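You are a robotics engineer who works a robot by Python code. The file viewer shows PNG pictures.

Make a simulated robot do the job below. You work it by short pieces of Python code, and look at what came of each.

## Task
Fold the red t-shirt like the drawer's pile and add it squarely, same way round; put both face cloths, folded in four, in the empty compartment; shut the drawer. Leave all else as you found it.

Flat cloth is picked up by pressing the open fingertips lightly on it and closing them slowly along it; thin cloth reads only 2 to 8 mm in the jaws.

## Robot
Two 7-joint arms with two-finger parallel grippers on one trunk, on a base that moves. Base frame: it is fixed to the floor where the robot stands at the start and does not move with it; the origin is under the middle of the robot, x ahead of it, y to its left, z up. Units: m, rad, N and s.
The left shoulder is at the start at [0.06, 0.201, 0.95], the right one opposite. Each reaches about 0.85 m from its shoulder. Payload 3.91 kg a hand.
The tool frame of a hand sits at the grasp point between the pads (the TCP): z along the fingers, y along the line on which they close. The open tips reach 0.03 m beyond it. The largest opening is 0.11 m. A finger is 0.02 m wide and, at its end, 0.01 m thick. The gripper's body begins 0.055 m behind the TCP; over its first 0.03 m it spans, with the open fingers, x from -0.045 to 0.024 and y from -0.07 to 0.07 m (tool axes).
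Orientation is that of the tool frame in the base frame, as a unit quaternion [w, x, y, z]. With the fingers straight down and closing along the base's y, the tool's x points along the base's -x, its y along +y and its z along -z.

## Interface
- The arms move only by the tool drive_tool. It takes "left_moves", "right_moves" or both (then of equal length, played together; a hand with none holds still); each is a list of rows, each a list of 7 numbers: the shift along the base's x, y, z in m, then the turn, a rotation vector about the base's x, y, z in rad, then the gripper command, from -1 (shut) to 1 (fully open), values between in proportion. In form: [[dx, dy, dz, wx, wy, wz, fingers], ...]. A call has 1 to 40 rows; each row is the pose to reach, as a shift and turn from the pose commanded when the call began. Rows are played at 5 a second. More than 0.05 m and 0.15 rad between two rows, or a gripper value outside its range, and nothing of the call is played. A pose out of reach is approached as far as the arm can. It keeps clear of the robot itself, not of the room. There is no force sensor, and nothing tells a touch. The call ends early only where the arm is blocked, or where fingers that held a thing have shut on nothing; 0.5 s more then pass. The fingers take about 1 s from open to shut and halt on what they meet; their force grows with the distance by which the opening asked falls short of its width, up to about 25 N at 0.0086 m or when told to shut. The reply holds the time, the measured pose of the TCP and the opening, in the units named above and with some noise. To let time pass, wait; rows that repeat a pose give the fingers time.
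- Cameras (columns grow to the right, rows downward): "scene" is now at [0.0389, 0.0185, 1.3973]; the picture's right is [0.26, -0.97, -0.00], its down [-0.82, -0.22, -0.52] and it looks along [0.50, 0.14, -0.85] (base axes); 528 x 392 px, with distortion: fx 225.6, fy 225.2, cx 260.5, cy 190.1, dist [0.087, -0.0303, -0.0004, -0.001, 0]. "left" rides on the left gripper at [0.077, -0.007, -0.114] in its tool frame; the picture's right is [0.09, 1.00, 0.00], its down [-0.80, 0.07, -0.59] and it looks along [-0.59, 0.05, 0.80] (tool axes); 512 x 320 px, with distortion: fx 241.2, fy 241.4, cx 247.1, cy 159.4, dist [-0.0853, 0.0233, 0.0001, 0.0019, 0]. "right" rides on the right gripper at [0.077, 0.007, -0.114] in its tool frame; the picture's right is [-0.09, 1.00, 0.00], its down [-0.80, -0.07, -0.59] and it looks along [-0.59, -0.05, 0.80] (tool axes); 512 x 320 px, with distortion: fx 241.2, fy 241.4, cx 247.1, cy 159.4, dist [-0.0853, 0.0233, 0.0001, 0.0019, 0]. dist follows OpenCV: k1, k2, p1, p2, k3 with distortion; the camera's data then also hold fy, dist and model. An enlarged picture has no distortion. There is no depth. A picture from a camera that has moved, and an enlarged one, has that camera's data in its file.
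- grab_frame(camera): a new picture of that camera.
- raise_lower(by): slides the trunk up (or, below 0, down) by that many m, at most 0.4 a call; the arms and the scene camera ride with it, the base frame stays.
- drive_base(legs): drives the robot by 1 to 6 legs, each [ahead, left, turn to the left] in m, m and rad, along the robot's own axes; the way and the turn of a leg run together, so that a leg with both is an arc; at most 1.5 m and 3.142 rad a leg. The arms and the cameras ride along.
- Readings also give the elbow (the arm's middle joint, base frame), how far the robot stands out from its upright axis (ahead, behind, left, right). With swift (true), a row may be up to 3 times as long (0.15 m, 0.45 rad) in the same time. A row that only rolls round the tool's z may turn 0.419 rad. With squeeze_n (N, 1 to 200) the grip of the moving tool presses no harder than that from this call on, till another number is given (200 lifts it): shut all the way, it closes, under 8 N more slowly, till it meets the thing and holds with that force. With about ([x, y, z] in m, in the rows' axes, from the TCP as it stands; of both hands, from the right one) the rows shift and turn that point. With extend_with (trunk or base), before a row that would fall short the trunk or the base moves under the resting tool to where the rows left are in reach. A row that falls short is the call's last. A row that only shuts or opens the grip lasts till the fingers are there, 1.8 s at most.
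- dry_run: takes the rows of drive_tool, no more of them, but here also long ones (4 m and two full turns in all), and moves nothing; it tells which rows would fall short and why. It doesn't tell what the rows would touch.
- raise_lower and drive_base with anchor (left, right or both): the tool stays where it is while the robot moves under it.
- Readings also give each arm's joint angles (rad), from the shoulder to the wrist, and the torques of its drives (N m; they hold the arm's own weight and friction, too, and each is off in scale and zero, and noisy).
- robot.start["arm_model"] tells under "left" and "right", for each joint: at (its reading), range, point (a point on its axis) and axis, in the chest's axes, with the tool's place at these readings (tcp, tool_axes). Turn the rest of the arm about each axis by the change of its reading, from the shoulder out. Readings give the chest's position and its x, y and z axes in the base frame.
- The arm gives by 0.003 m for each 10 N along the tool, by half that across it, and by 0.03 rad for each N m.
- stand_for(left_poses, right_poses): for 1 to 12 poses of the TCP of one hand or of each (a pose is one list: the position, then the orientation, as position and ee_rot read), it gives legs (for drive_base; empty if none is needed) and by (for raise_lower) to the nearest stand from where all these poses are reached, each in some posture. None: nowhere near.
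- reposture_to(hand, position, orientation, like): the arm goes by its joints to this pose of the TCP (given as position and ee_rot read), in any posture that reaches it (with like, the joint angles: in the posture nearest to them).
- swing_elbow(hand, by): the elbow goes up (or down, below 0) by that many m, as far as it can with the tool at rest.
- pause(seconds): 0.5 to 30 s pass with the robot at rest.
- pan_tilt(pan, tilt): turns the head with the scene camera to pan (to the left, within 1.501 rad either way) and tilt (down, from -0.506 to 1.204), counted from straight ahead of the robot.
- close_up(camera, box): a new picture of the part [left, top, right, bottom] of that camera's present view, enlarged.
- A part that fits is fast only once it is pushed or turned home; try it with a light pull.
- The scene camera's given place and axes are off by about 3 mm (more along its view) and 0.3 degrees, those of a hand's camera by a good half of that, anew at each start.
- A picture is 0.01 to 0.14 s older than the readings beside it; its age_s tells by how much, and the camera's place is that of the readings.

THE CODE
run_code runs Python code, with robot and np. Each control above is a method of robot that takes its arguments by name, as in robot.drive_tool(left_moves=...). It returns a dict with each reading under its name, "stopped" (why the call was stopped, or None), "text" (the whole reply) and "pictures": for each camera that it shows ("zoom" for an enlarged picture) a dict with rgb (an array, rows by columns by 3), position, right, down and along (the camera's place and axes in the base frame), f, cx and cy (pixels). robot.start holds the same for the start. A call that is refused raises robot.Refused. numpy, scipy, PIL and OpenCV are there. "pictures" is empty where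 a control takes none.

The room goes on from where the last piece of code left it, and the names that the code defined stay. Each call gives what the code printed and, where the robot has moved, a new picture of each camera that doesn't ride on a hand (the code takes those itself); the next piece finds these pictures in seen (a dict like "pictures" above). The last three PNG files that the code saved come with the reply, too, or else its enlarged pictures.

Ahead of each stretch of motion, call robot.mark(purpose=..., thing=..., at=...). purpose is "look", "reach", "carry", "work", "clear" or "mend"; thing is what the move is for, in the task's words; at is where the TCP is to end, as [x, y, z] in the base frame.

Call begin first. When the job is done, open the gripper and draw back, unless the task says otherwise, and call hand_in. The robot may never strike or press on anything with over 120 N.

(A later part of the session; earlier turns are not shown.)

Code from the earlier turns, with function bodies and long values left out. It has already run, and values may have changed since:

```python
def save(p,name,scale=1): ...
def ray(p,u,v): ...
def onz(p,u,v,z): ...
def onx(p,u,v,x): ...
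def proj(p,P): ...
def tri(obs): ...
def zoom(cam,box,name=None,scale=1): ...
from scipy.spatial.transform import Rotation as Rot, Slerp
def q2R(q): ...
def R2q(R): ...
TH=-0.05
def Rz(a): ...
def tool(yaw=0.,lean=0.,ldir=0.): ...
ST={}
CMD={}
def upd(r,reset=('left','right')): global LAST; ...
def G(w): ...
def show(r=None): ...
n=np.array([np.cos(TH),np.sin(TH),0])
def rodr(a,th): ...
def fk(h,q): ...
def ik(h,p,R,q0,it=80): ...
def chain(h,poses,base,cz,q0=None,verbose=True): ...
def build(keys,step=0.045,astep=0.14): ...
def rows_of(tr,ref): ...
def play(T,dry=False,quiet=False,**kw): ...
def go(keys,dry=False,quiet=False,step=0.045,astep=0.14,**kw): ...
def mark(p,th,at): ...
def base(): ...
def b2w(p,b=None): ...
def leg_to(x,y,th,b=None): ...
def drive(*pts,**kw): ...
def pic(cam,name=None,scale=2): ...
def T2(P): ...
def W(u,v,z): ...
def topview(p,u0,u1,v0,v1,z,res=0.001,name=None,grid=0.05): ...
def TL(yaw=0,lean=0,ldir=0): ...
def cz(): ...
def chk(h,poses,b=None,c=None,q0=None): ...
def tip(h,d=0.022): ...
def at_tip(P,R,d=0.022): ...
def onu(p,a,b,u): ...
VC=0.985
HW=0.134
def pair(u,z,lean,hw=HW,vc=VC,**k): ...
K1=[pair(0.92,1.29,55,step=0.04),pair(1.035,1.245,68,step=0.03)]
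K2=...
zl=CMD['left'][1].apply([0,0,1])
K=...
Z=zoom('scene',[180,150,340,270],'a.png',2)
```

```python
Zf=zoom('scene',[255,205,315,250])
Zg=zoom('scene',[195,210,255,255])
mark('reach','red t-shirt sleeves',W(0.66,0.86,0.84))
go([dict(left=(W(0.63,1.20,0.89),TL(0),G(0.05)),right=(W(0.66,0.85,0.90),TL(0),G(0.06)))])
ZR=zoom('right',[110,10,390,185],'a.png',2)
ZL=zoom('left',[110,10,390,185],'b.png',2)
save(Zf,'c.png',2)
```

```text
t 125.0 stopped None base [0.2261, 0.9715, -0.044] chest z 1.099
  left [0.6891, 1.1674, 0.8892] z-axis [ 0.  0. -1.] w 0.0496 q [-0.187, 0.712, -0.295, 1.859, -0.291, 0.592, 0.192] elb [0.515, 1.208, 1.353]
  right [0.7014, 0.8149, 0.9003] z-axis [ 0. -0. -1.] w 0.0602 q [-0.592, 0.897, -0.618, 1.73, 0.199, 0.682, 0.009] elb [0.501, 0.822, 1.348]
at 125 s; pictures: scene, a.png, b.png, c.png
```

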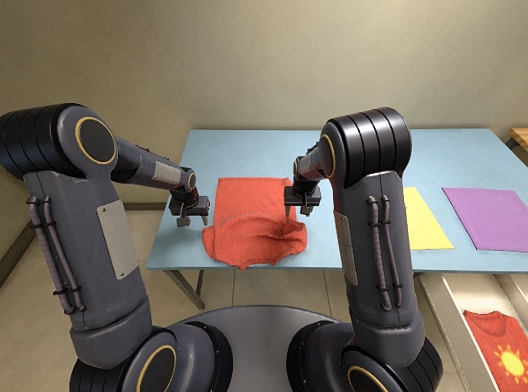

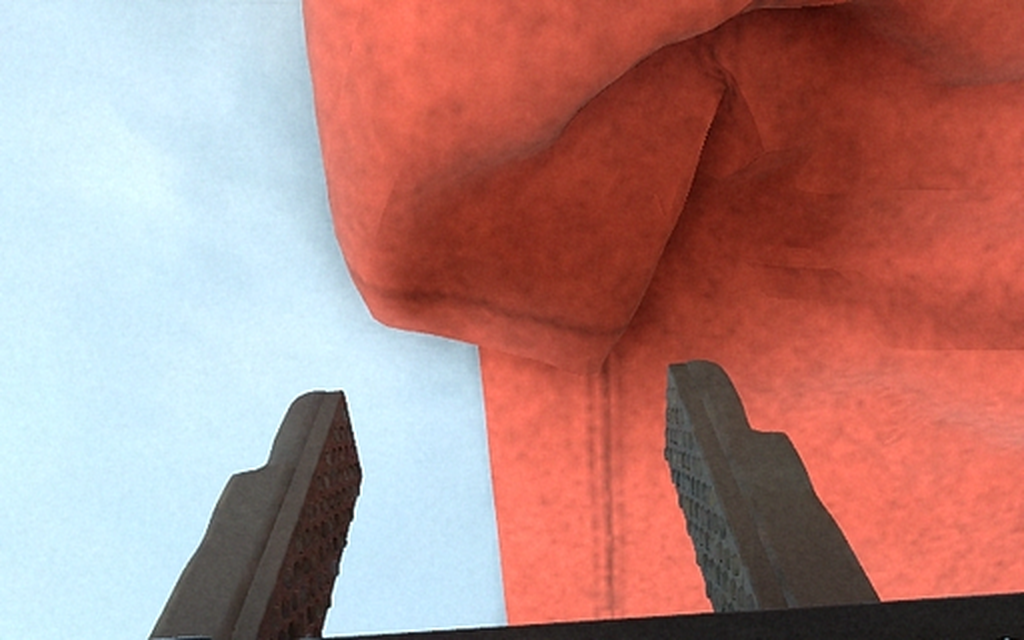

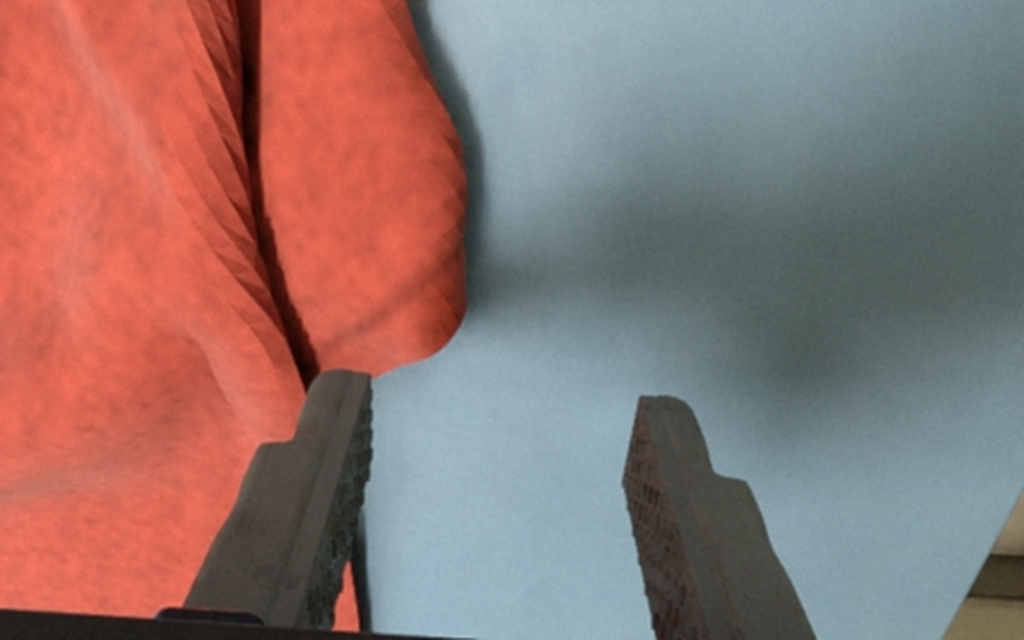

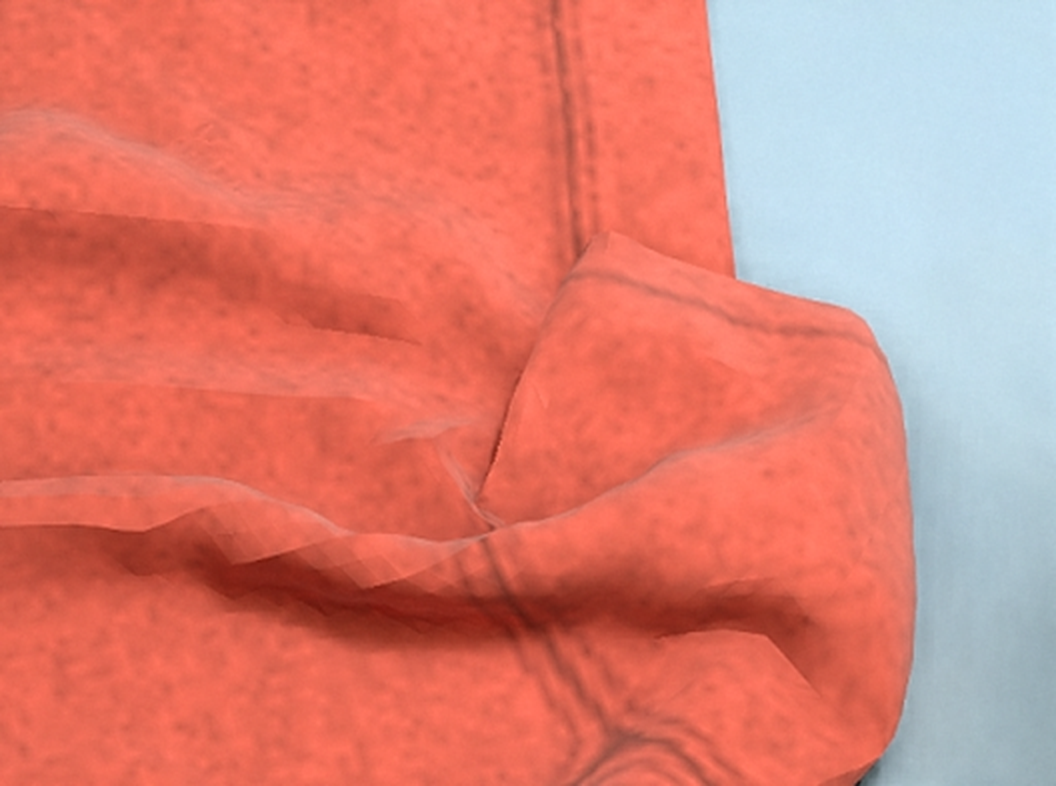

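```python
for nm,a,b in [('cuff in',(610,232),(600,373)),('cuff out',(862,316),(378,321)),('stitch in',(570,278),(625,332)),('stitch out',(880,355),(362,292)),('armpit',(480,497),(722,95))]:
    X,e=tri([(Zf,a[0]/2,a[1]/2),(ZR,b[0]/2,b[1]/2)]);print(nm,T2(X),e)
for z in (0.806,0.812,0.82): print(z,'seam',T2(onz(Zf,560/2,60/2,z)),T2(onz(ZR,603/2,500/2,z)),'edge',T2(onz(Zf,720/2,140/2,z)),T2(onz(ZR,493/2,480/2,z)))
X,e=tri([(Z,153/2,520/2),(ZL,455/2,340/2)]);print('left cuff',T2(X),e)
print([T2(onz(ZL,a/2,b/2,0.812)).round(3) for a,b in [(466,200),(430,70),(250,150),(305,380),(360,600)]])
```

```text
cuff in [0.677  0.8724 0.8143] [0.0006, 0.0006]
cuff out [0.659  0.818  0.8109] [0.0015, 0.0015]
stitch in [0.6709 0.8803 0.8044] [0.001, 0.001]
stitch out [0.6535 0.8138 0.804 ] [0.0013, 0.0013]
armpit [0.6169 0.9023 0.8056] [0.0016, 0.0016]
0.806 seam [0.7279 0.8794 0.806 ] [0.7215 0.8729 0.806 ] edge [0.7067 0.845  0.806 ] [0.7116 0.8408 0.806 ]
0.812 seam [0.7239 0.8802 0.812 ] [0.7175 0.8724 0.812 ] edge [0.7029 0.8461 0.812 ] [0.7079 0.8412 0.812 ]
0.82 seam [0.7186 0.8813 0.82  ] [0.7122 0.8717 0.82  ] edge [0.6978 0.8476 0.82  ] [0.7029 0.8417 0.82  ]
left cuff [0.6257 1.1905 0.8259] [0.0028, 0.0028]
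[array([0.602, 1.19 , 0.812]), array([0.578, 1.181, 0.812]), array([0.596, 1.144, 0.812]), array([0.648, 1.152, 0.812]), array([0.719, 1.165, 0.812])]
at 125 s; pictures: none, as the robot has not moved
```

```python
go([dict(left=(W(0.606,1.183,0.85),None,G(0.046)),right=(W(0.650,0.850,0.86),None,G(0.092))),
    dict(left=(W(0.606,1.183,0.838),),right=(W(0.650,0.850,0.843),)),
    dict(left=(W(0.606,1.183,0.829),),right=(W(0.650,0.850,0.835),),n=2)],quiet=True)
print(T2(ST['left'][0]),T2(ST['right'][0]))
go([dict(left=(None,None,-1),right=(W(0.648,0.820,0.834),None,-1),n=8)])
ZR=zoom('right',[110,10,390,185],'a.png',2)
ZL=zoom('left',[110,10,390,185],'b.png',2)
```

```text
[0.6059 1.1833 0.8342] [0.6485 0.8487 0.8353]
t 128.6 stopped None base [0.2261, 0.9715, -0.044] chest z 1.0999
  left [0.6658, 1.1495, 0.8344] z-axis [ 0.   -0.01 -1.  ] w 0.007 q [-0.188, 0.846, -0.305, 1.922, -0.297, 0.401, 0.246] elb [0.546, 1.19, 1.327]
  right [0.6875, 0.7857, 0.8346] z-axis [-0.    0.01 -1.  ] w 0.0088 q [-0.447, 1.0, -0.562, 1.77, 0.251, 0.506, -0.108] elb [0.538, 0.808, 1.314]
at 129 s; pictures: scene, a.png, b.png
```

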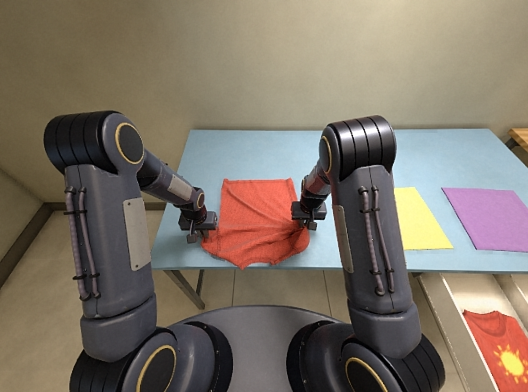

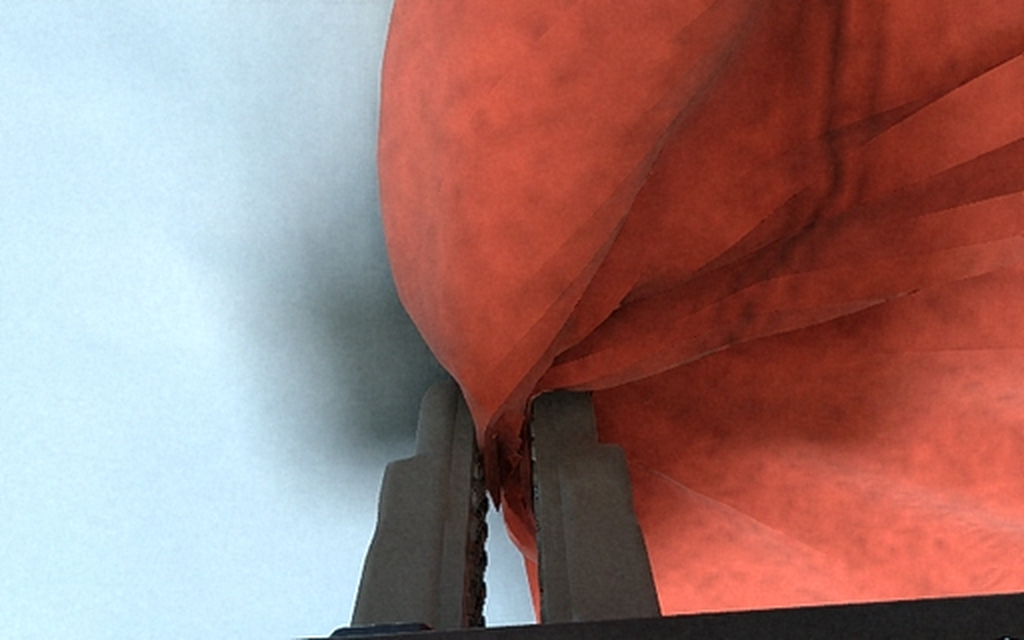

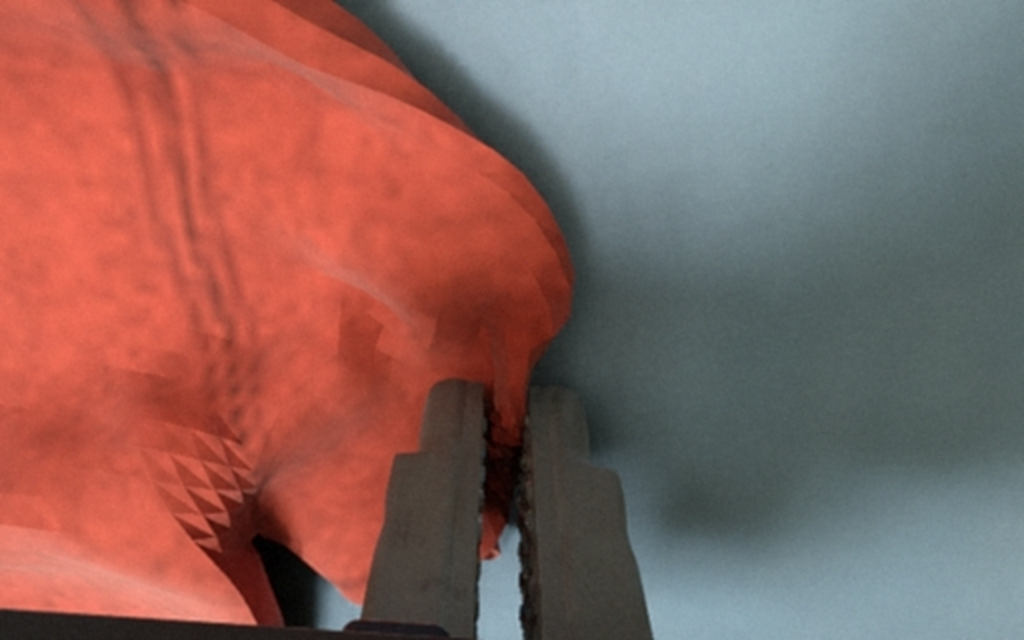

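```python
mark('work','red t-shirt',W(0.625,0.785,0.845))
go([dict(left=(W(0.604,1.188,0.845),),right=(W(0.642,0.812,0.85),)),dict(left=(W(0.60,1.198,0.845),),right=(W(0.622,0.785,0.848),),n=4)])
Z=zoom('scene',[180,150,340,270],'a.png',2)
_=topview(Z,0.48,1.0,0.70,1.27,0.806,res=0.0006,name='b.png')
ZR=pic('right','c.png')
```

```text
t 130.2 stopped None base [0.2261, 0.9715, -0.044] chest z 1.0998
  left [0.6594, 1.1661, 0.8442] z-axis [ 0.  0. -1.] w 0.0038 q [-0.171, 0.798, -0.319, 1.955, -0.311, 0.412, 0.22] elb [0.536, 1.2, 1.336]
  right [0.6602, 0.7524, 0.8485] z-axis [-0.    0.01 -1.  ] w 0.0077 q [-0.405, 0.895, -0.579, 1.887, 0.216, 0.463, -0.173] elb [0.522, 0.781, 1.334]
at 130 s; pictures: scene, a.png, b.png, c.png
```

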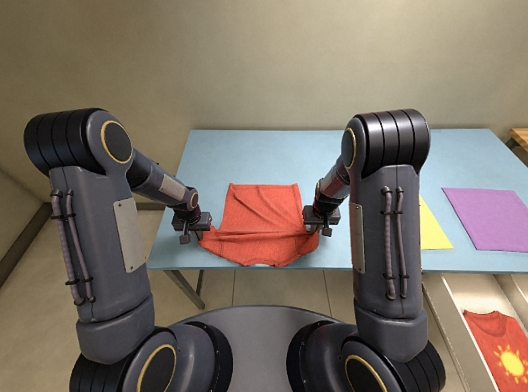

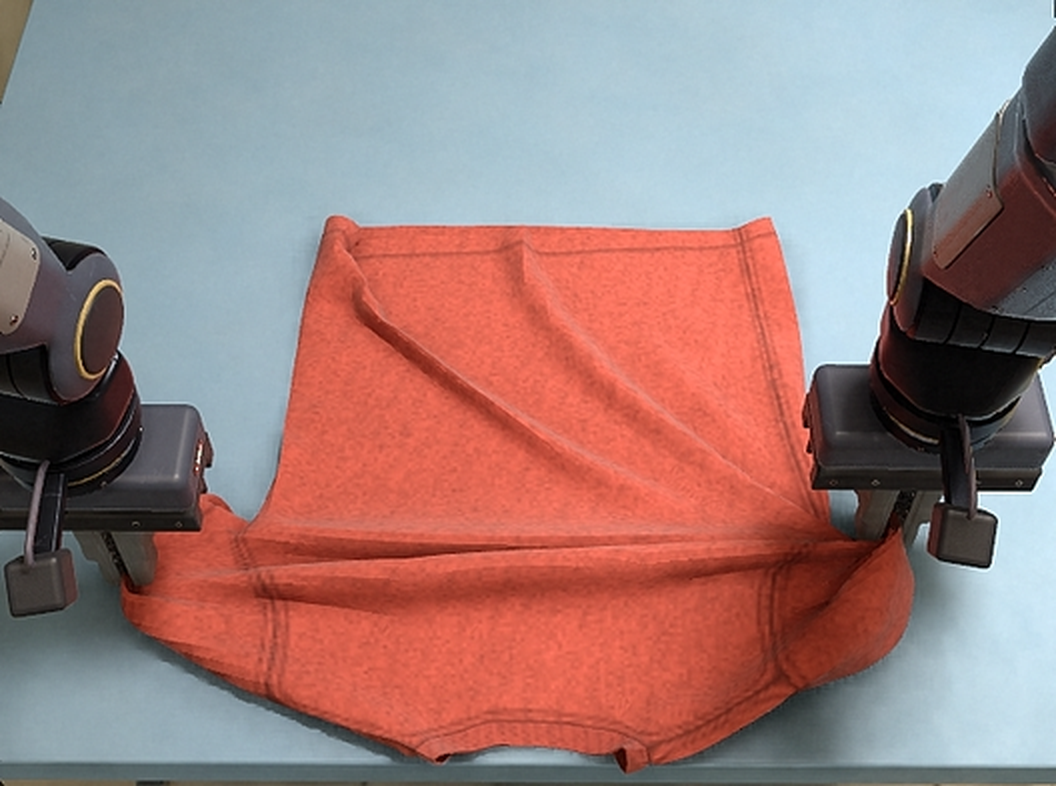

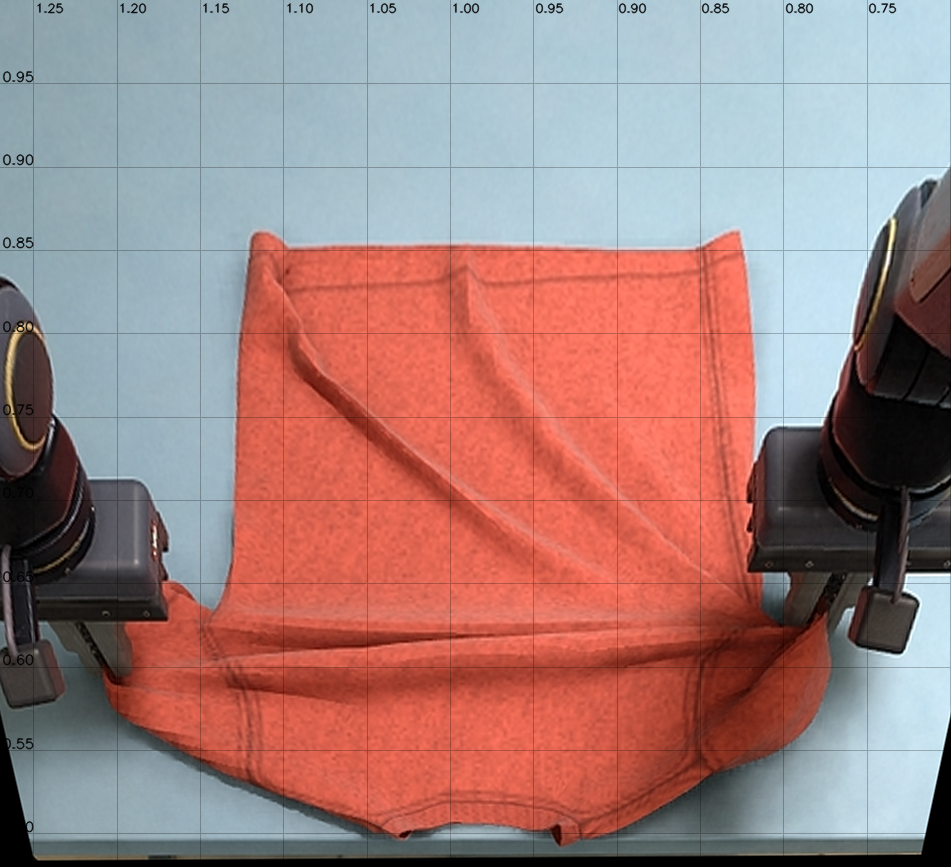

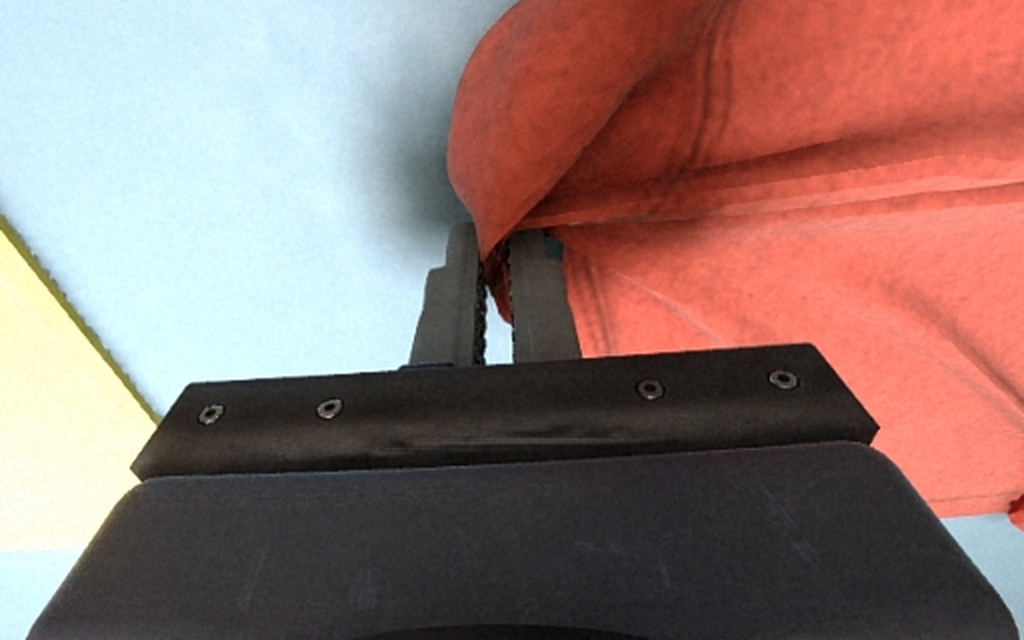

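```python
mark('reach','red t-shirt hem corners',W(0.835,0.83,0.83))
go([dict(left=(W(0.602,1.196,0.840),None,G(0.03)),right=(W(0.627,0.787,0.842),None,G(0.04)),n=2),
    dict(left=(W(0.606,1.196,0.885),),right=(W(0.63,0.787,0.89),)),
    dict(left=(W(0.83,1.125,0.885),None,G(0.052)),right=(W(0.83,0.82,0.885),None,G(0.06)))])
Z=zoom('scene',[180,150,340,270],'a.png',2)
ZR=zoom('right',[110,10,390,185],'b.png',2)
ZL=zoom('left',[110,10,390,185],'c.png',2)
```

```text
t 132.9 stopped None base [0.2261, 0.9715, -0.044] chest z 1.0998
  left [0.8845, 1.082, 0.8845] z-axis [-0.  0. -1.] w 0.0517 q [-0.168, 1.22, -0.19, 0.85, -0.19, 1.121, 0.175] elb [0.608, 1.145, 1.227]
  right [0.8689, 0.7766, 0.8857] z-axis [ 0.  0. -1.] w 0.0598 q [-0.274, 1.236, -0.557, 0.892, 0.195, 1.096, -0.019] elb [0.588, 0.796, 1.234]
at 133 s; pictures: scene, a.png, b.png, c.png
```

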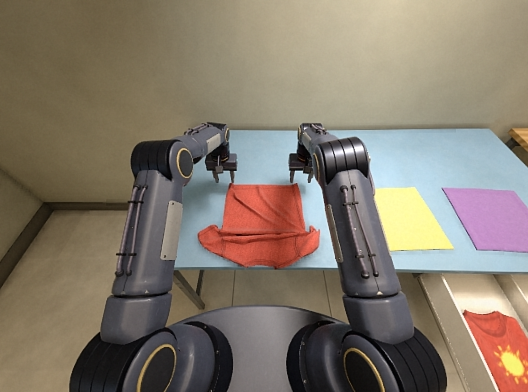

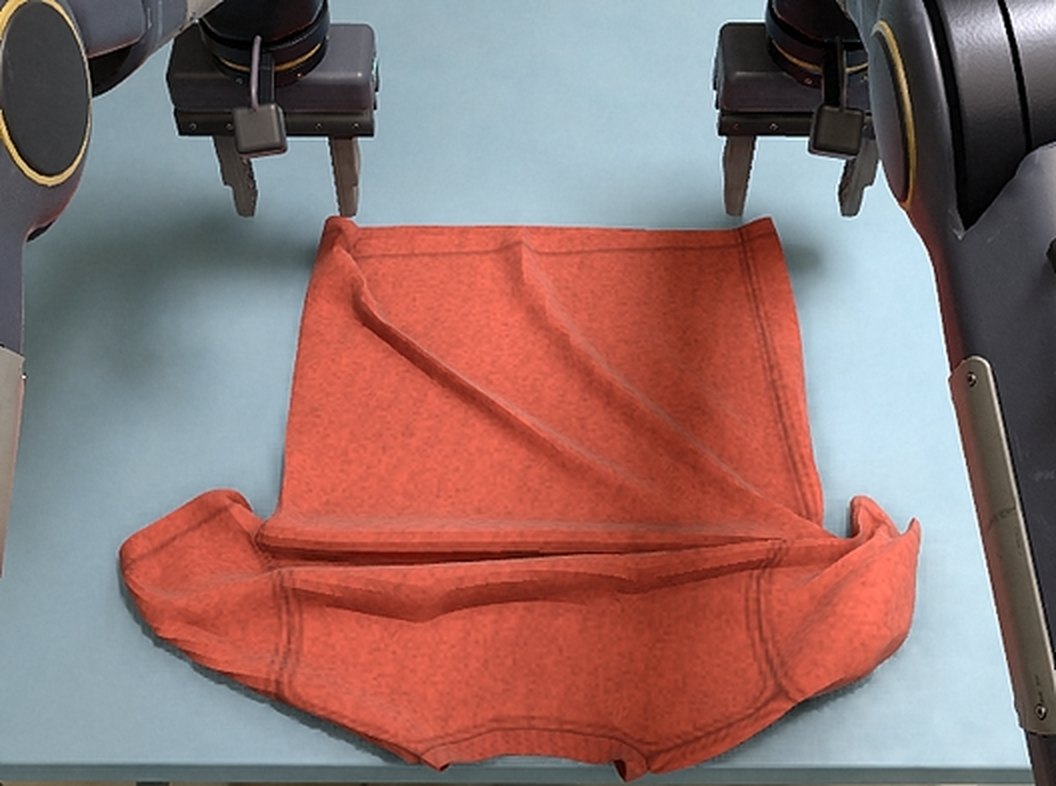

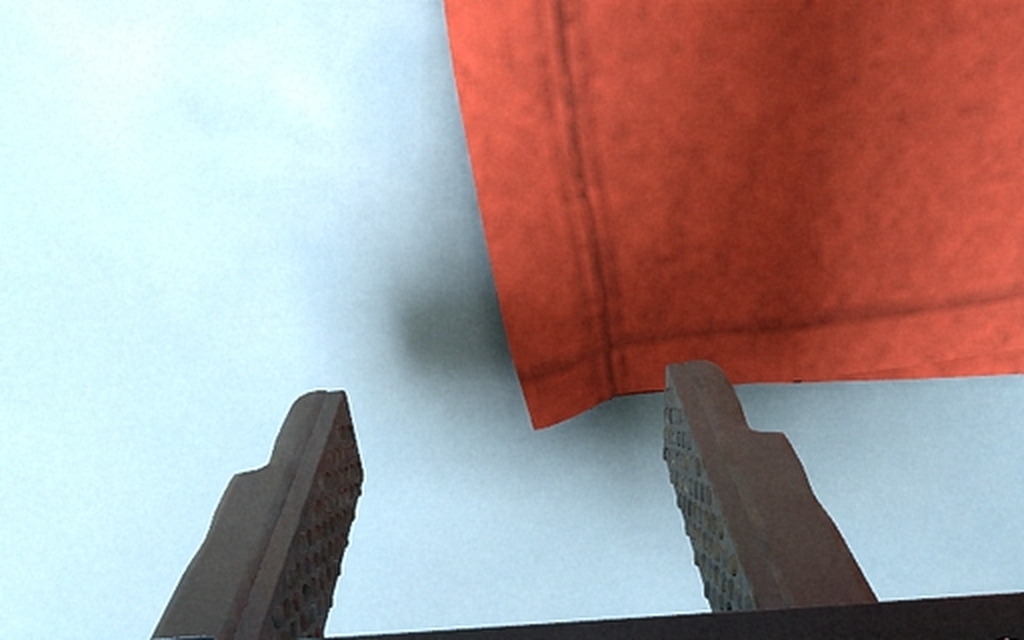

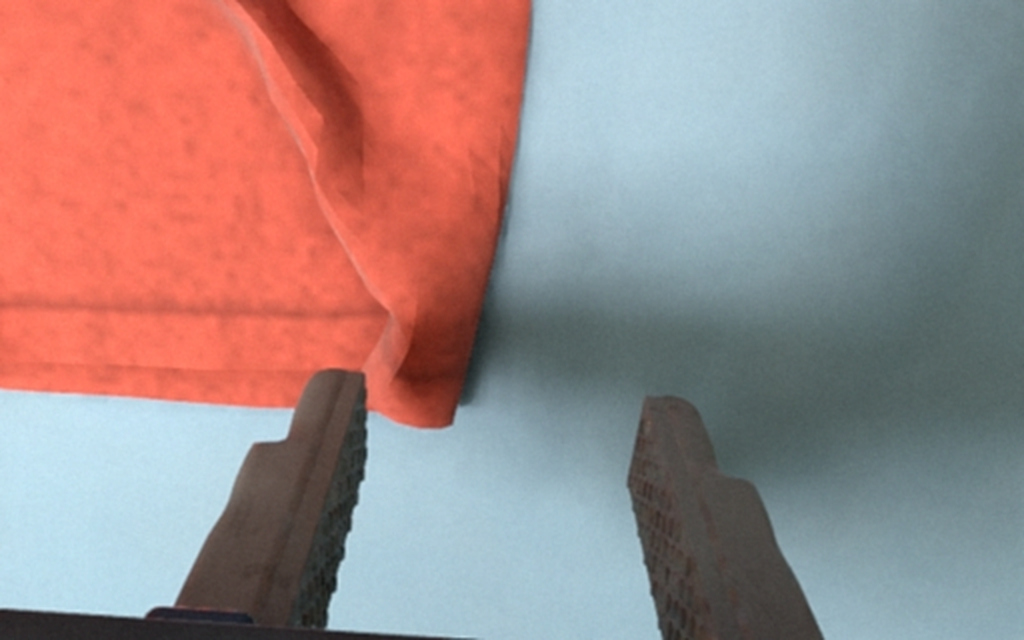

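```python
eR=T2(onz(ZR,506/2,310/2,0.807));sR=T2(onz(ZR,603/2,310/2,0.807));eL=T2(onz(ZL,487/2,290/2,0.807));rL=T2(onz(ZL,380/2,290/2,0.81))
print(eR,sR,eL,rL,T2(onz(ZR,700/2,387/2,0.803)),T2(onz(ZL,250/2,405/2,0.803)))
cR=(eR[0],eR[1]+0.007);cL=(eL[0],eL[1]+0.002)
go([dict(left=(W(*cL,0.84),None,G(0.040)),right=(W(*cR,0.84),None,G(0.046))),
    dict(left=(W(*cL,0.830),),right=(W(*cR,0.830),),n=2),
    dict(left=(None,None,-1),right=(W(cR[0],cR[1]-0.008,0.830),None,-1),n=6)])
ZR=zoom('right',[110,10,390,185],'b.png',2)
ZL=zoom('left',[110,10,390,185],'c.png',2)
```

```text
[0.8242 0.8195 0.807 ] [0.8262 0.8425 0.807 ] [0.8207 1.1204 0.807 ] [0.8217 1.0958 0.81  ] [0.8505 0.8675 0.803 ] [0.8574 1.0613 0.803 ]
t 135.3 stopped None base [0.2261, 0.9715, -0.044] chest z 1.0997
  left [0.8769, 1.0783, 0.8333] z-axis [ 0.01 -0.01 -1.  ] w 0.007 q [-0.147, 1.286, -0.19, 0.89, -0.19, 1.0, 0.183] elb [0.616, 1.143, 1.206]
  right [0.864, 0.7763, 0.8321] z-axis [ 0.01  0.01 -1.  ] w 0.0037 q [-0.244, 1.318, -0.559, 0.906, 0.241, 0.995, -0.049] elb [0.598, 0.797, 1.207]
at 135 s; pictures: scene, b.png, c.png
```

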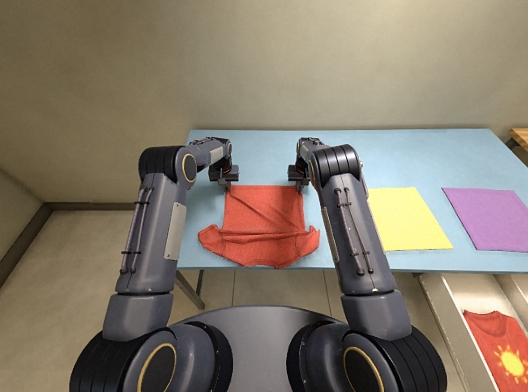

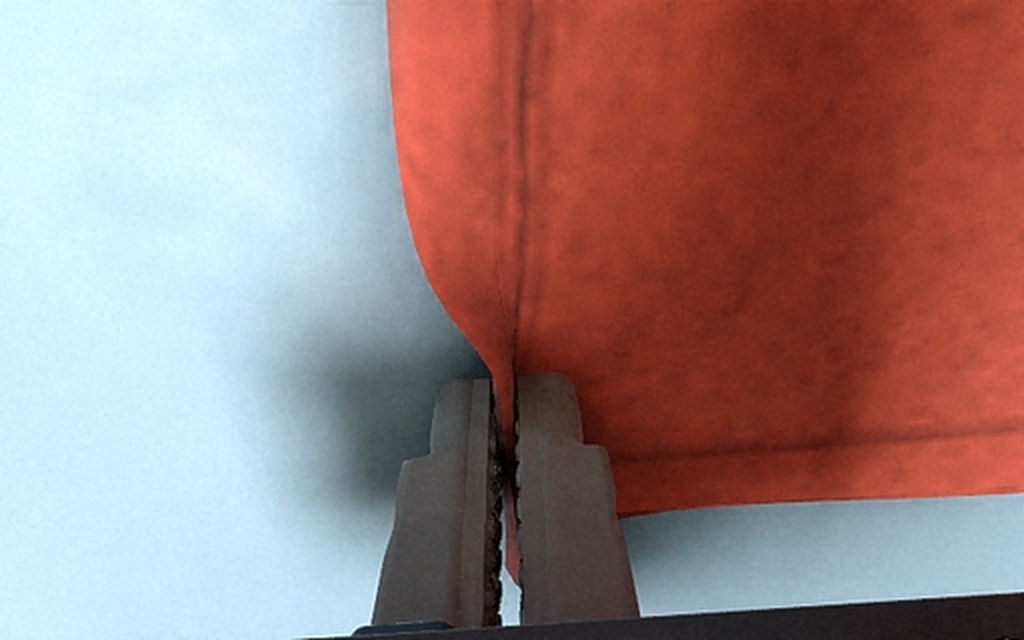

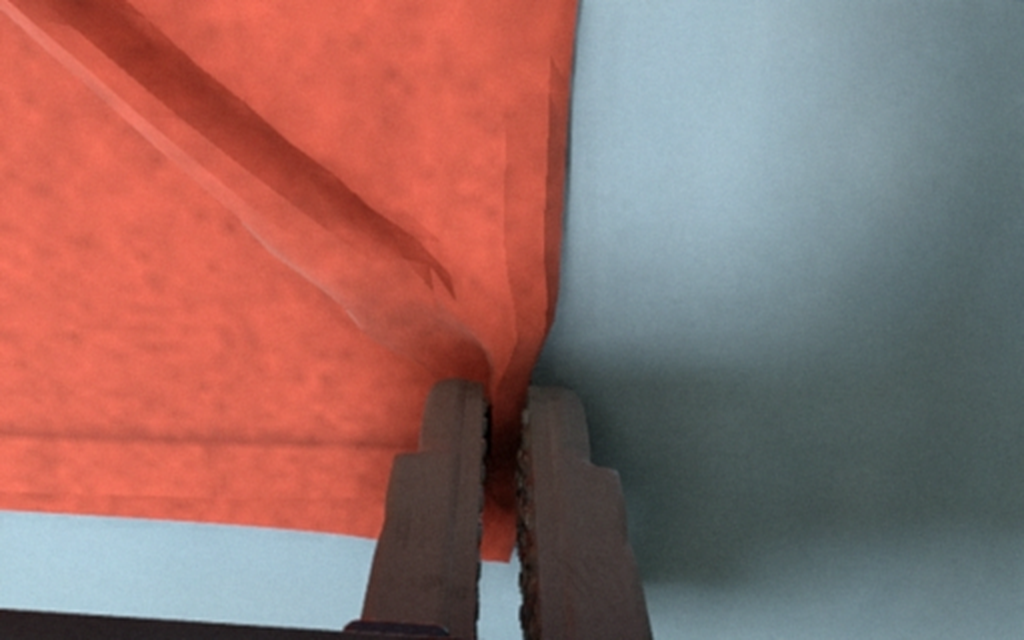

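```python
mark('work','red t-shirt',W(0.92,0.83,0.835))
def tp(u,v,z,R): return (at_tip(W(u,v,z),R,0.03),R)
go([dict(left=tp(0.828,1.124,0.82,TL(0,3)),right=tp(0.83,0.82,0.82,TL(0,3))),
    dict(left=tp(0.90,1.134,0.83,TL(0,16)),right=tp(0.90,0.830,0.83,TL(0,16)),step=0.025),
    dict(left=tp(0.925,1.134,0.812,TL(0,20)),right=tp(0.925,0.830,0.812,TL(0,20)),step=0.015)])
Z=zoom('scene',[180,150,340,270],'a.png',2)
_=topview(Z,0.48,1.0,0.70,1.27,0.806,res=0.0006,name='b.png')
```

```text
t 137.8 stopped None base [0.2261, 0.9715, -0.044] chest z 1.0997
  left [0.9707, 1.087, 0.8395] z-axis [ 0.34 -0.02 -0.94] w 0.0023 q [-0.115, 1.37, -0.213, 0.703, -0.225, 0.756, 0.176] elb [0.624, 1.142, 1.176]
  right [0.9542, 0.7834, 0.84] z-axis [ 0.34 -0.01 -0.94] w 0.0025 q [-0.222, 1.396, -0.56, 0.74, 0.236, 0.738, -0.009] elb [0.605, 0.801, 1.18]
at 139 s; pictures: scene, a.png, b.png
```

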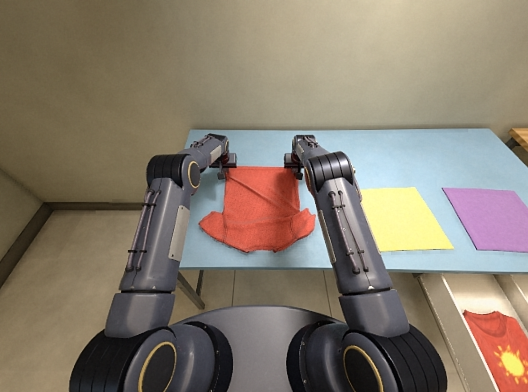

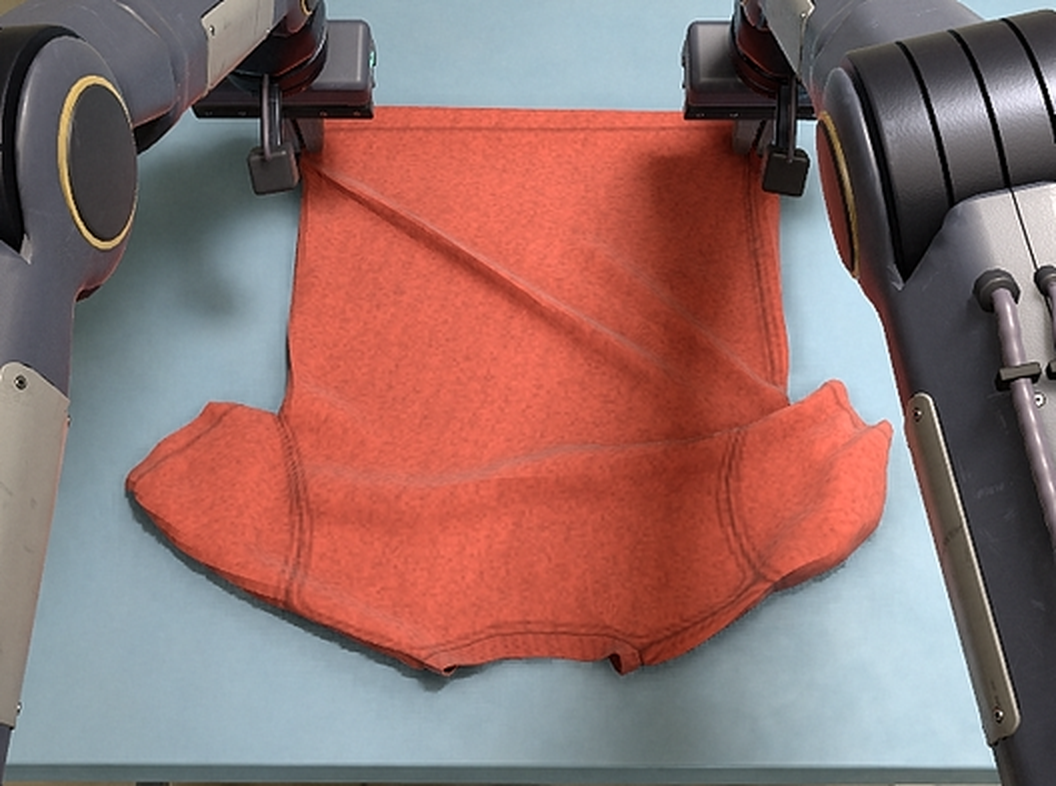

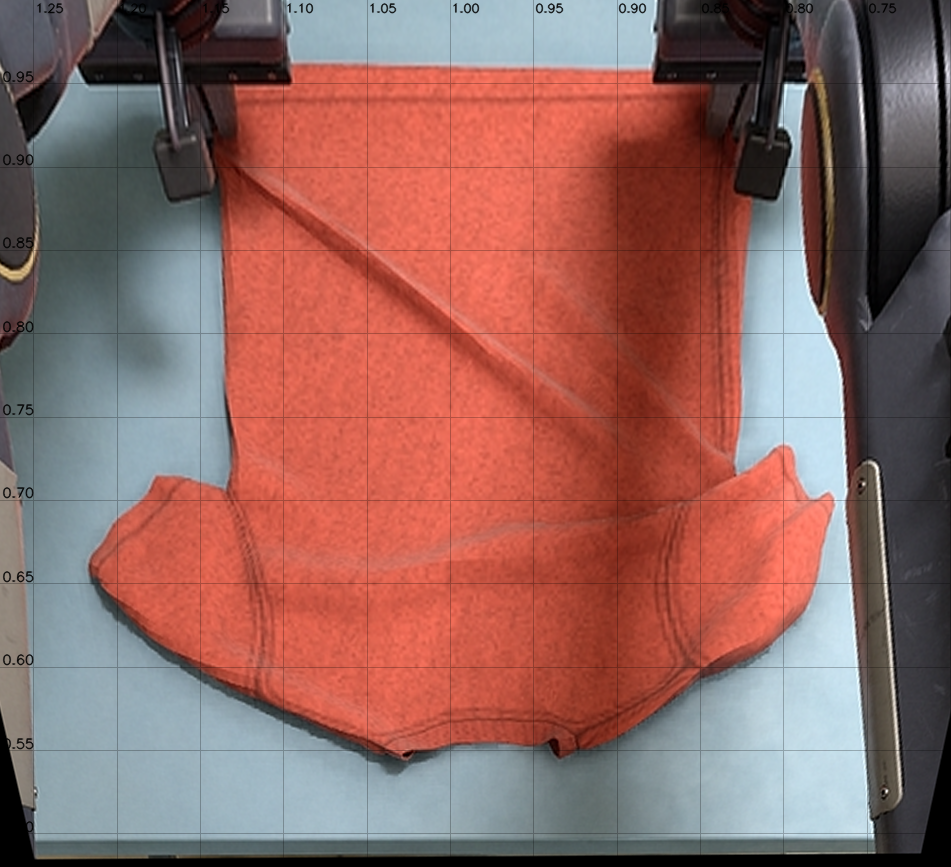

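```python
def segd(a,b,c,d):
    s=np.linspace(0,1,15)[:,None];return np.min(np.linalg.norm((a+s*(b-a))[:,None]-(c+s*(d-c))[None],axis=2))
def caps(h,q,b,c):
    P,R_,pts,_=fk(h,q);Rb=Rz(b[2]).as_matrix();o=np.array([b[0],b[1],c]);f=lambda x:Rb@x+o
    return [(f(pts[1]),f(pts[3]),0.06),(f(pts[3]),f(pts[3]),0.08),(f(pts[3]),f(pts[5]),0.048),(f(pts[5]),f(P-0.07*R_[:,2]),0.05),(f(P-0.075*R_[:,2]-0.05*R_[:,1]),f(P-0.075*R_[:,2]+0.05*R_[:,1]),0.035)]
def clear2(PL,PR,b,c):
    a=chain('left',PL,b,c,verbose=False);e=chain('right',PR,b,c,verbose=False)
    for (ql,el,eL_),(qr,er,eR_) in zip(a,e):
        m=min(segd(x[0],x[1],y[0],y[1])-x[2]-y[2] for x in caps('left',ql,b,c) for y in caps('right',qr,b,c))
        print('clear %.3f err %.3f %.3f'%(m,el,er),ql.round(2),qr.round(2),T2(eL_).round(2),T2(eR_).round(2))
for ub,hd in [(0.28,0),(0.30,0),(0.25,18)]:
    B=W(ub,0.98,0);b=[B[0],B[1],TH+np.radians(hd)];print(ub,hd)
    PL=[tp(0.655,1.2,0.8,TL(0)),tp(0.655,1.07,0.9,TL(0)),tp(0.655,0.935,0.815,TL(0))]
    PR=[tp(0.93,1.13,0.8,TL(0,22)),tp(0.93,1.07,0.85,TL(0,22)),tp(0.93,1.005,0.81,TL(0,22))]
    clear2(PL,PR,b,1.10)
```

```text
0.28 0
clear 0.053 err 0.000 0.000 [-0.19  0.81 -0.38  2.1  -0.31  0.26  0.23] [-0.74  1.68 -0.7   0.61  0.26  0.82  0.59] [0.58 1.22 1.34] [0.59 1.   1.14]
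clear -0.033 err 0.000 0.000 [-0.65  0.66 -0.37  2.05 -0.18  0.59  0.5 ] [-0.76  1.46 -0.68  0.91  0.27  0.72  0.44] [0.5  1.15 1.39] [0.58 0.98 1.22]
clear -0.089 err 0.000 0.000 [-0.81  1.08 -0.27  1.8  -0.08  0.5   0.72] [-0.67  1.42 -0.64  1.08  0.27  0.54  0.31] [0.54 1.03 1.32] [0.6  0.96 1.22]
0.3 0
clear 0.053 err 0.000 0.000 [-0.21  0.79 -0.4   2.17 -0.33  0.2   0.24] [-0.8   1.63 -0.7   0.76  0.27  0.75  0.59] [0.59 1.22 1.34] [0.59 1.01 1.16]
clear -0.030 err 0.000 0.000 [-0.7   0.64 -0.4   2.12 -0.17  0.56  0.52] [-0.81  1.42 -0.68  1.03  0.27  0.66  0.44] [0.51 1.15 1.4 ] [0.59 0.99 1.23]
clear -0.090 err 0.000 0.000 [-0.85  1.07 -0.28  1.86 -0.05  0.46  0.74] [-0.71  1.39 -0.64  1.19  0.28  0.48  0.31] [0.55 1.03 1.33] [0.61 0.96 1.23]
0.25 18
clear 0.051 err 0.000 0.000 [-0.39  1.01 -0.23  1.75 -0.3   0.51  0.21] [-0.53  1.48 -0.74  0.94  0.28  0.64  0.53] [0.51 1.23 1.31] [0.6  1.04 1.19]
clear -0.028 err 0.000 0.000 [-0.72  0.9  -0.19  1.7  -0.2   0.77  0.44] [-0.52  1.27 -0.73  1.16  0.27  0.58  0.39] [0.46 1.16 1.36] [0.6  1.   1.25]
clear -0.036 err 0.000 0.000 [-0.9   1.25 -0.14  1.45 -0.15  0.71  0.66] [-0.4   1.24 -0.67  1.29  0.27  0.41  0.26] [0.49 1.06 1.29] [0.62 0.97 1.25]
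at 139 s; pictures: none, as the robot has not moved
```

```python
mark('reach','red t-shirt left side',W(0.93,1.13,0.83))
go([dict(left=tp(0.925,1.136,0.810,TL(0,20))+(G(0.022),),right=tp(0.925,0.828,0.810,TL(0,20))+(G(0.022),)),
    dict(left=tp(0.915,1.14,0.86,TL(0,20))+(G(0.03),),right=tp(0.915,0.825,0.86,TL(0,20))+(G(0.03),),n=2),
    dict(left=tp(0.57,1.23,0.875,TL(0,0))+(G(0.046),),right=tp(0.82,0.92,0.88,TL(0,20))+(G(0.044),))],quiet=True)
Z=zoom('scene',[180,150,340,270],'a.png',2)
B=W(0.28,0.98,0)
drive((B[0],B[1],TH))
_=topview(Z,0.48,1.0,0.70,1.27,0.806,res=0.0006,name='b.png')
ZL=zoom('left',[110,10,390,185],'c.png',2)
```

```text
t 144.2 stopped None base [0.3313, 0.9619, -0.048] chest z 1.0997
  left [0.7361, 1.1919, 0.9043] z-axis [-0.   -0.01 -1.  ] w 0.0472 q [-0.166, 0.555, -0.351, 2.061, -0.323, 0.531, 0.136] elb [0.579, 1.224, 1.38]
  right [0.9564, 0.8677, 0.9082] z-axis [ 0.34 -0.02 -0.94] w 0.0436 q [-0.613, 1.136, -0.641, 1.316, 0.253, 0.557, 0.117] elb [0.637, 0.864, 1.294]
at 144 s; pictures: scene, a.png, b.png, c.png
```

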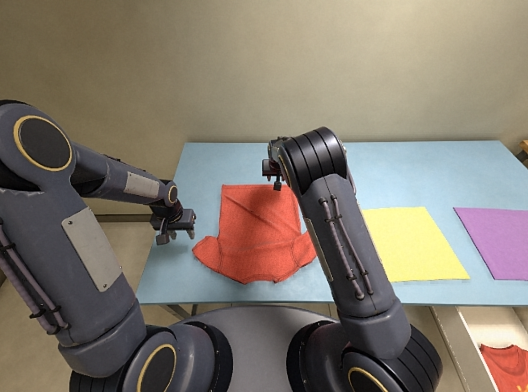

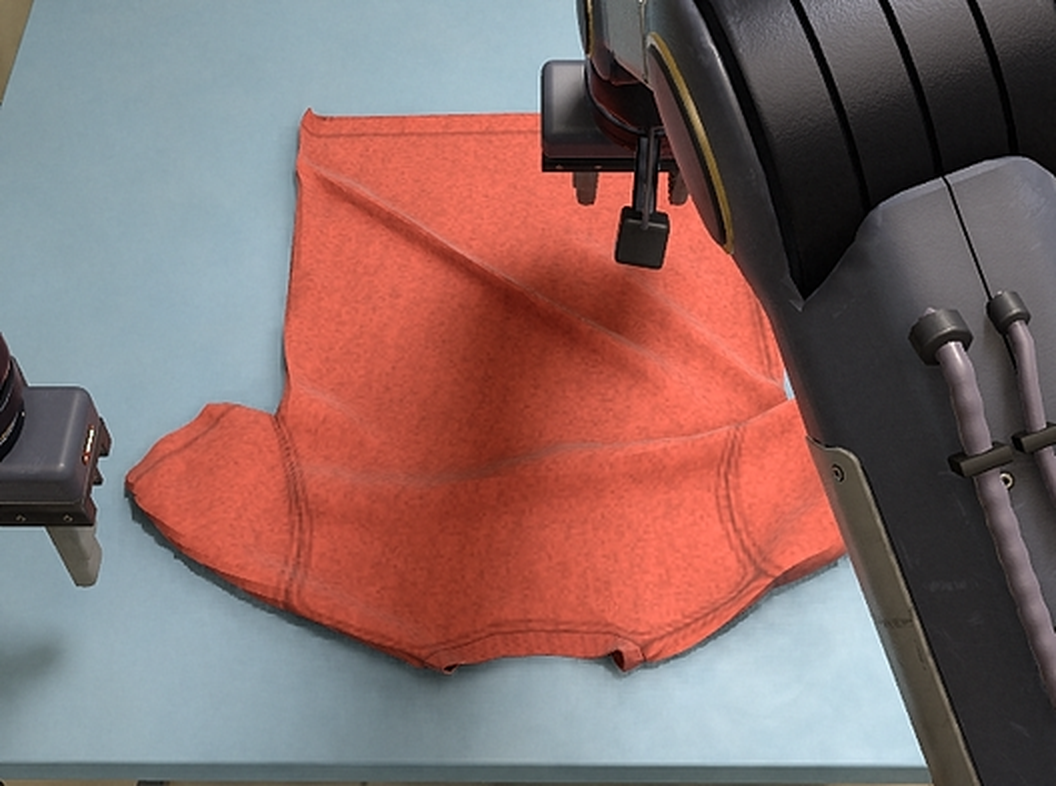

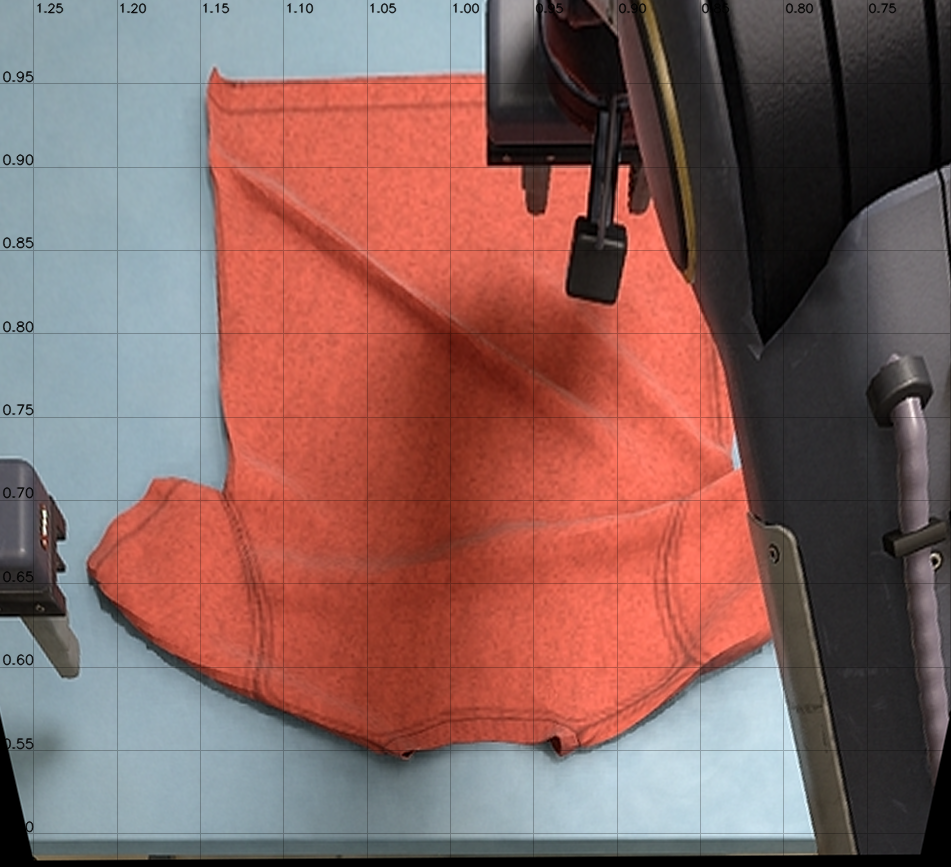

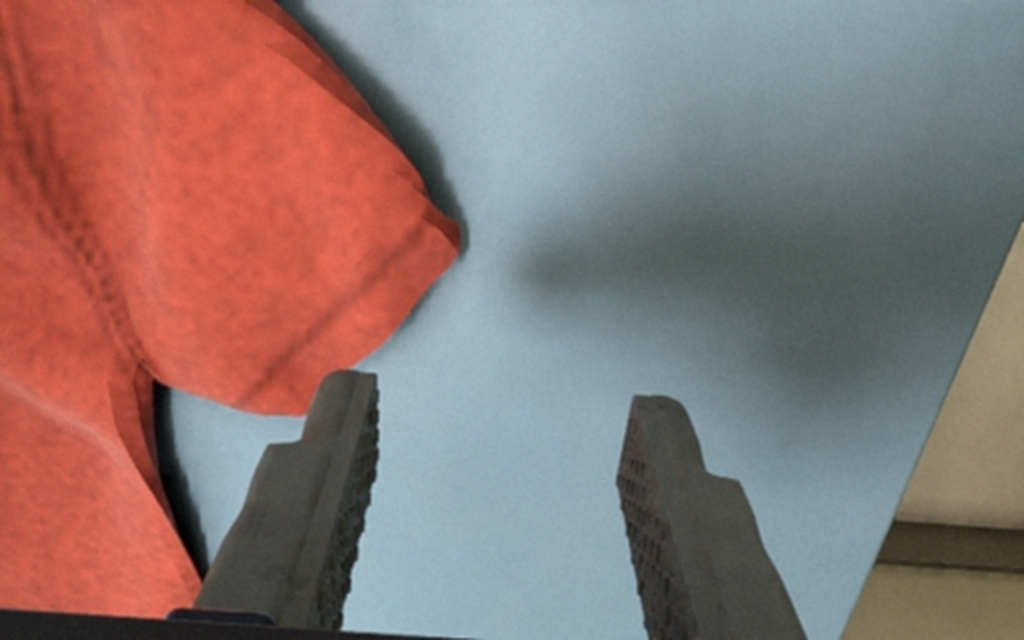

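```python
print([T2(onz(ZL,a/2,b/2,0.808)).round(4) for a,b in [(460,245),(390,135),(300,415),(157,385),(200,580)]])
RF=TL(0,22)
def foldkeys(hn,hf,pn,pf,line,Rn0,Rn1,Rf0,Rf1,zn=0.818,zf=0.812,N=8,hn_=0.085,hf_=0.05):
    K=[]
    for i in range(1,N+1):
        s=i/N;a=np.pi*s;k={}
        for h,p,R0,R1,ze,hh in((hn,pn,Rn0,Rn1,zn,hn_),(hf,pf,Rf0,Rf1,zf,hf_)):
            v=line+(p[1]-line)*np.cos(a); z=0.803+(ze-0.803)*s+hh*np.sin(a)**0.9
            R_=Rot.from_rotvec((R1*R0.inv()).as_rotvec()*s)*R0
            k[h]=tp(p[0],v,z,R_)
        k['step']=0.04
        K.append(k)
    return K
K0=[dict(left=tp(0.648,1.192,0.85,TL(0)),right=tp(0.93,1.13,0.855,RF))]
KF=foldkeys('left','right',(0.648,1.192),(0.932,1.13),1.068,TL(0),TL(0,15,-90),RF,RF)
go(K0+[dict(left=tp(0.648,1.192,0.80,TL(0)),right=tp(0.93,1.13,0.80,RF))]+KF,dry=True)
```

```text
[array([0.6628, 1.2148, 0.808 ]), array([0.6392, 1.1974, 0.808 ]), array([0.7134, 1.1722, 0.808 ]), array([0.7074, 1.1334, 0.808 ]), array([0.7761, 1.1361, 0.808 ])]
DRY 20 rows: every row is in reach
at 144 s; pictures: scene
```

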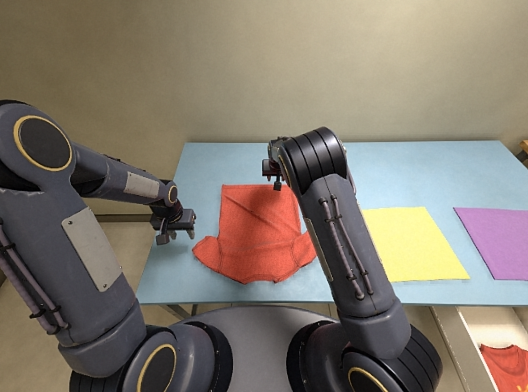

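```python
go([dict(left=tp(0.65,1.2,0.85,TL(0)),right=tp(0.925,1.13,0.855,RF))],quiet=True)
r=robot.swing_elbow(hand='left',by=-0.13);upd(r,reset=());show()
ZR=zoom('right',[110,10,390,185],'b.png',2)
ZL=zoom('left',[110,10,390,185],'c.png',2)
```

```text
t 148.8 stopped None base [0.3313, 0.9619, -0.048] chest z 1.0987
  left [0.7089, 1.1662, 0.8802] z-axis [-0.  0. -1.] w 0.0472 q [0.82, 0.848, 0.942, 2.162, -1.361, 1.042, 1.054] elb [0.586, 1.4031, 1.245]
  right [0.9697, 1.0819, 0.8826] z-axis [ 0.37 -0.02 -0.93] w 0.0436 q [-0.81, 1.538, -0.7, 0.747, 0.251, 0.84, 0.562] elb [0.624, 0.973, 1.194]
at 149 s; pictures: scene, b.png, c.png
```

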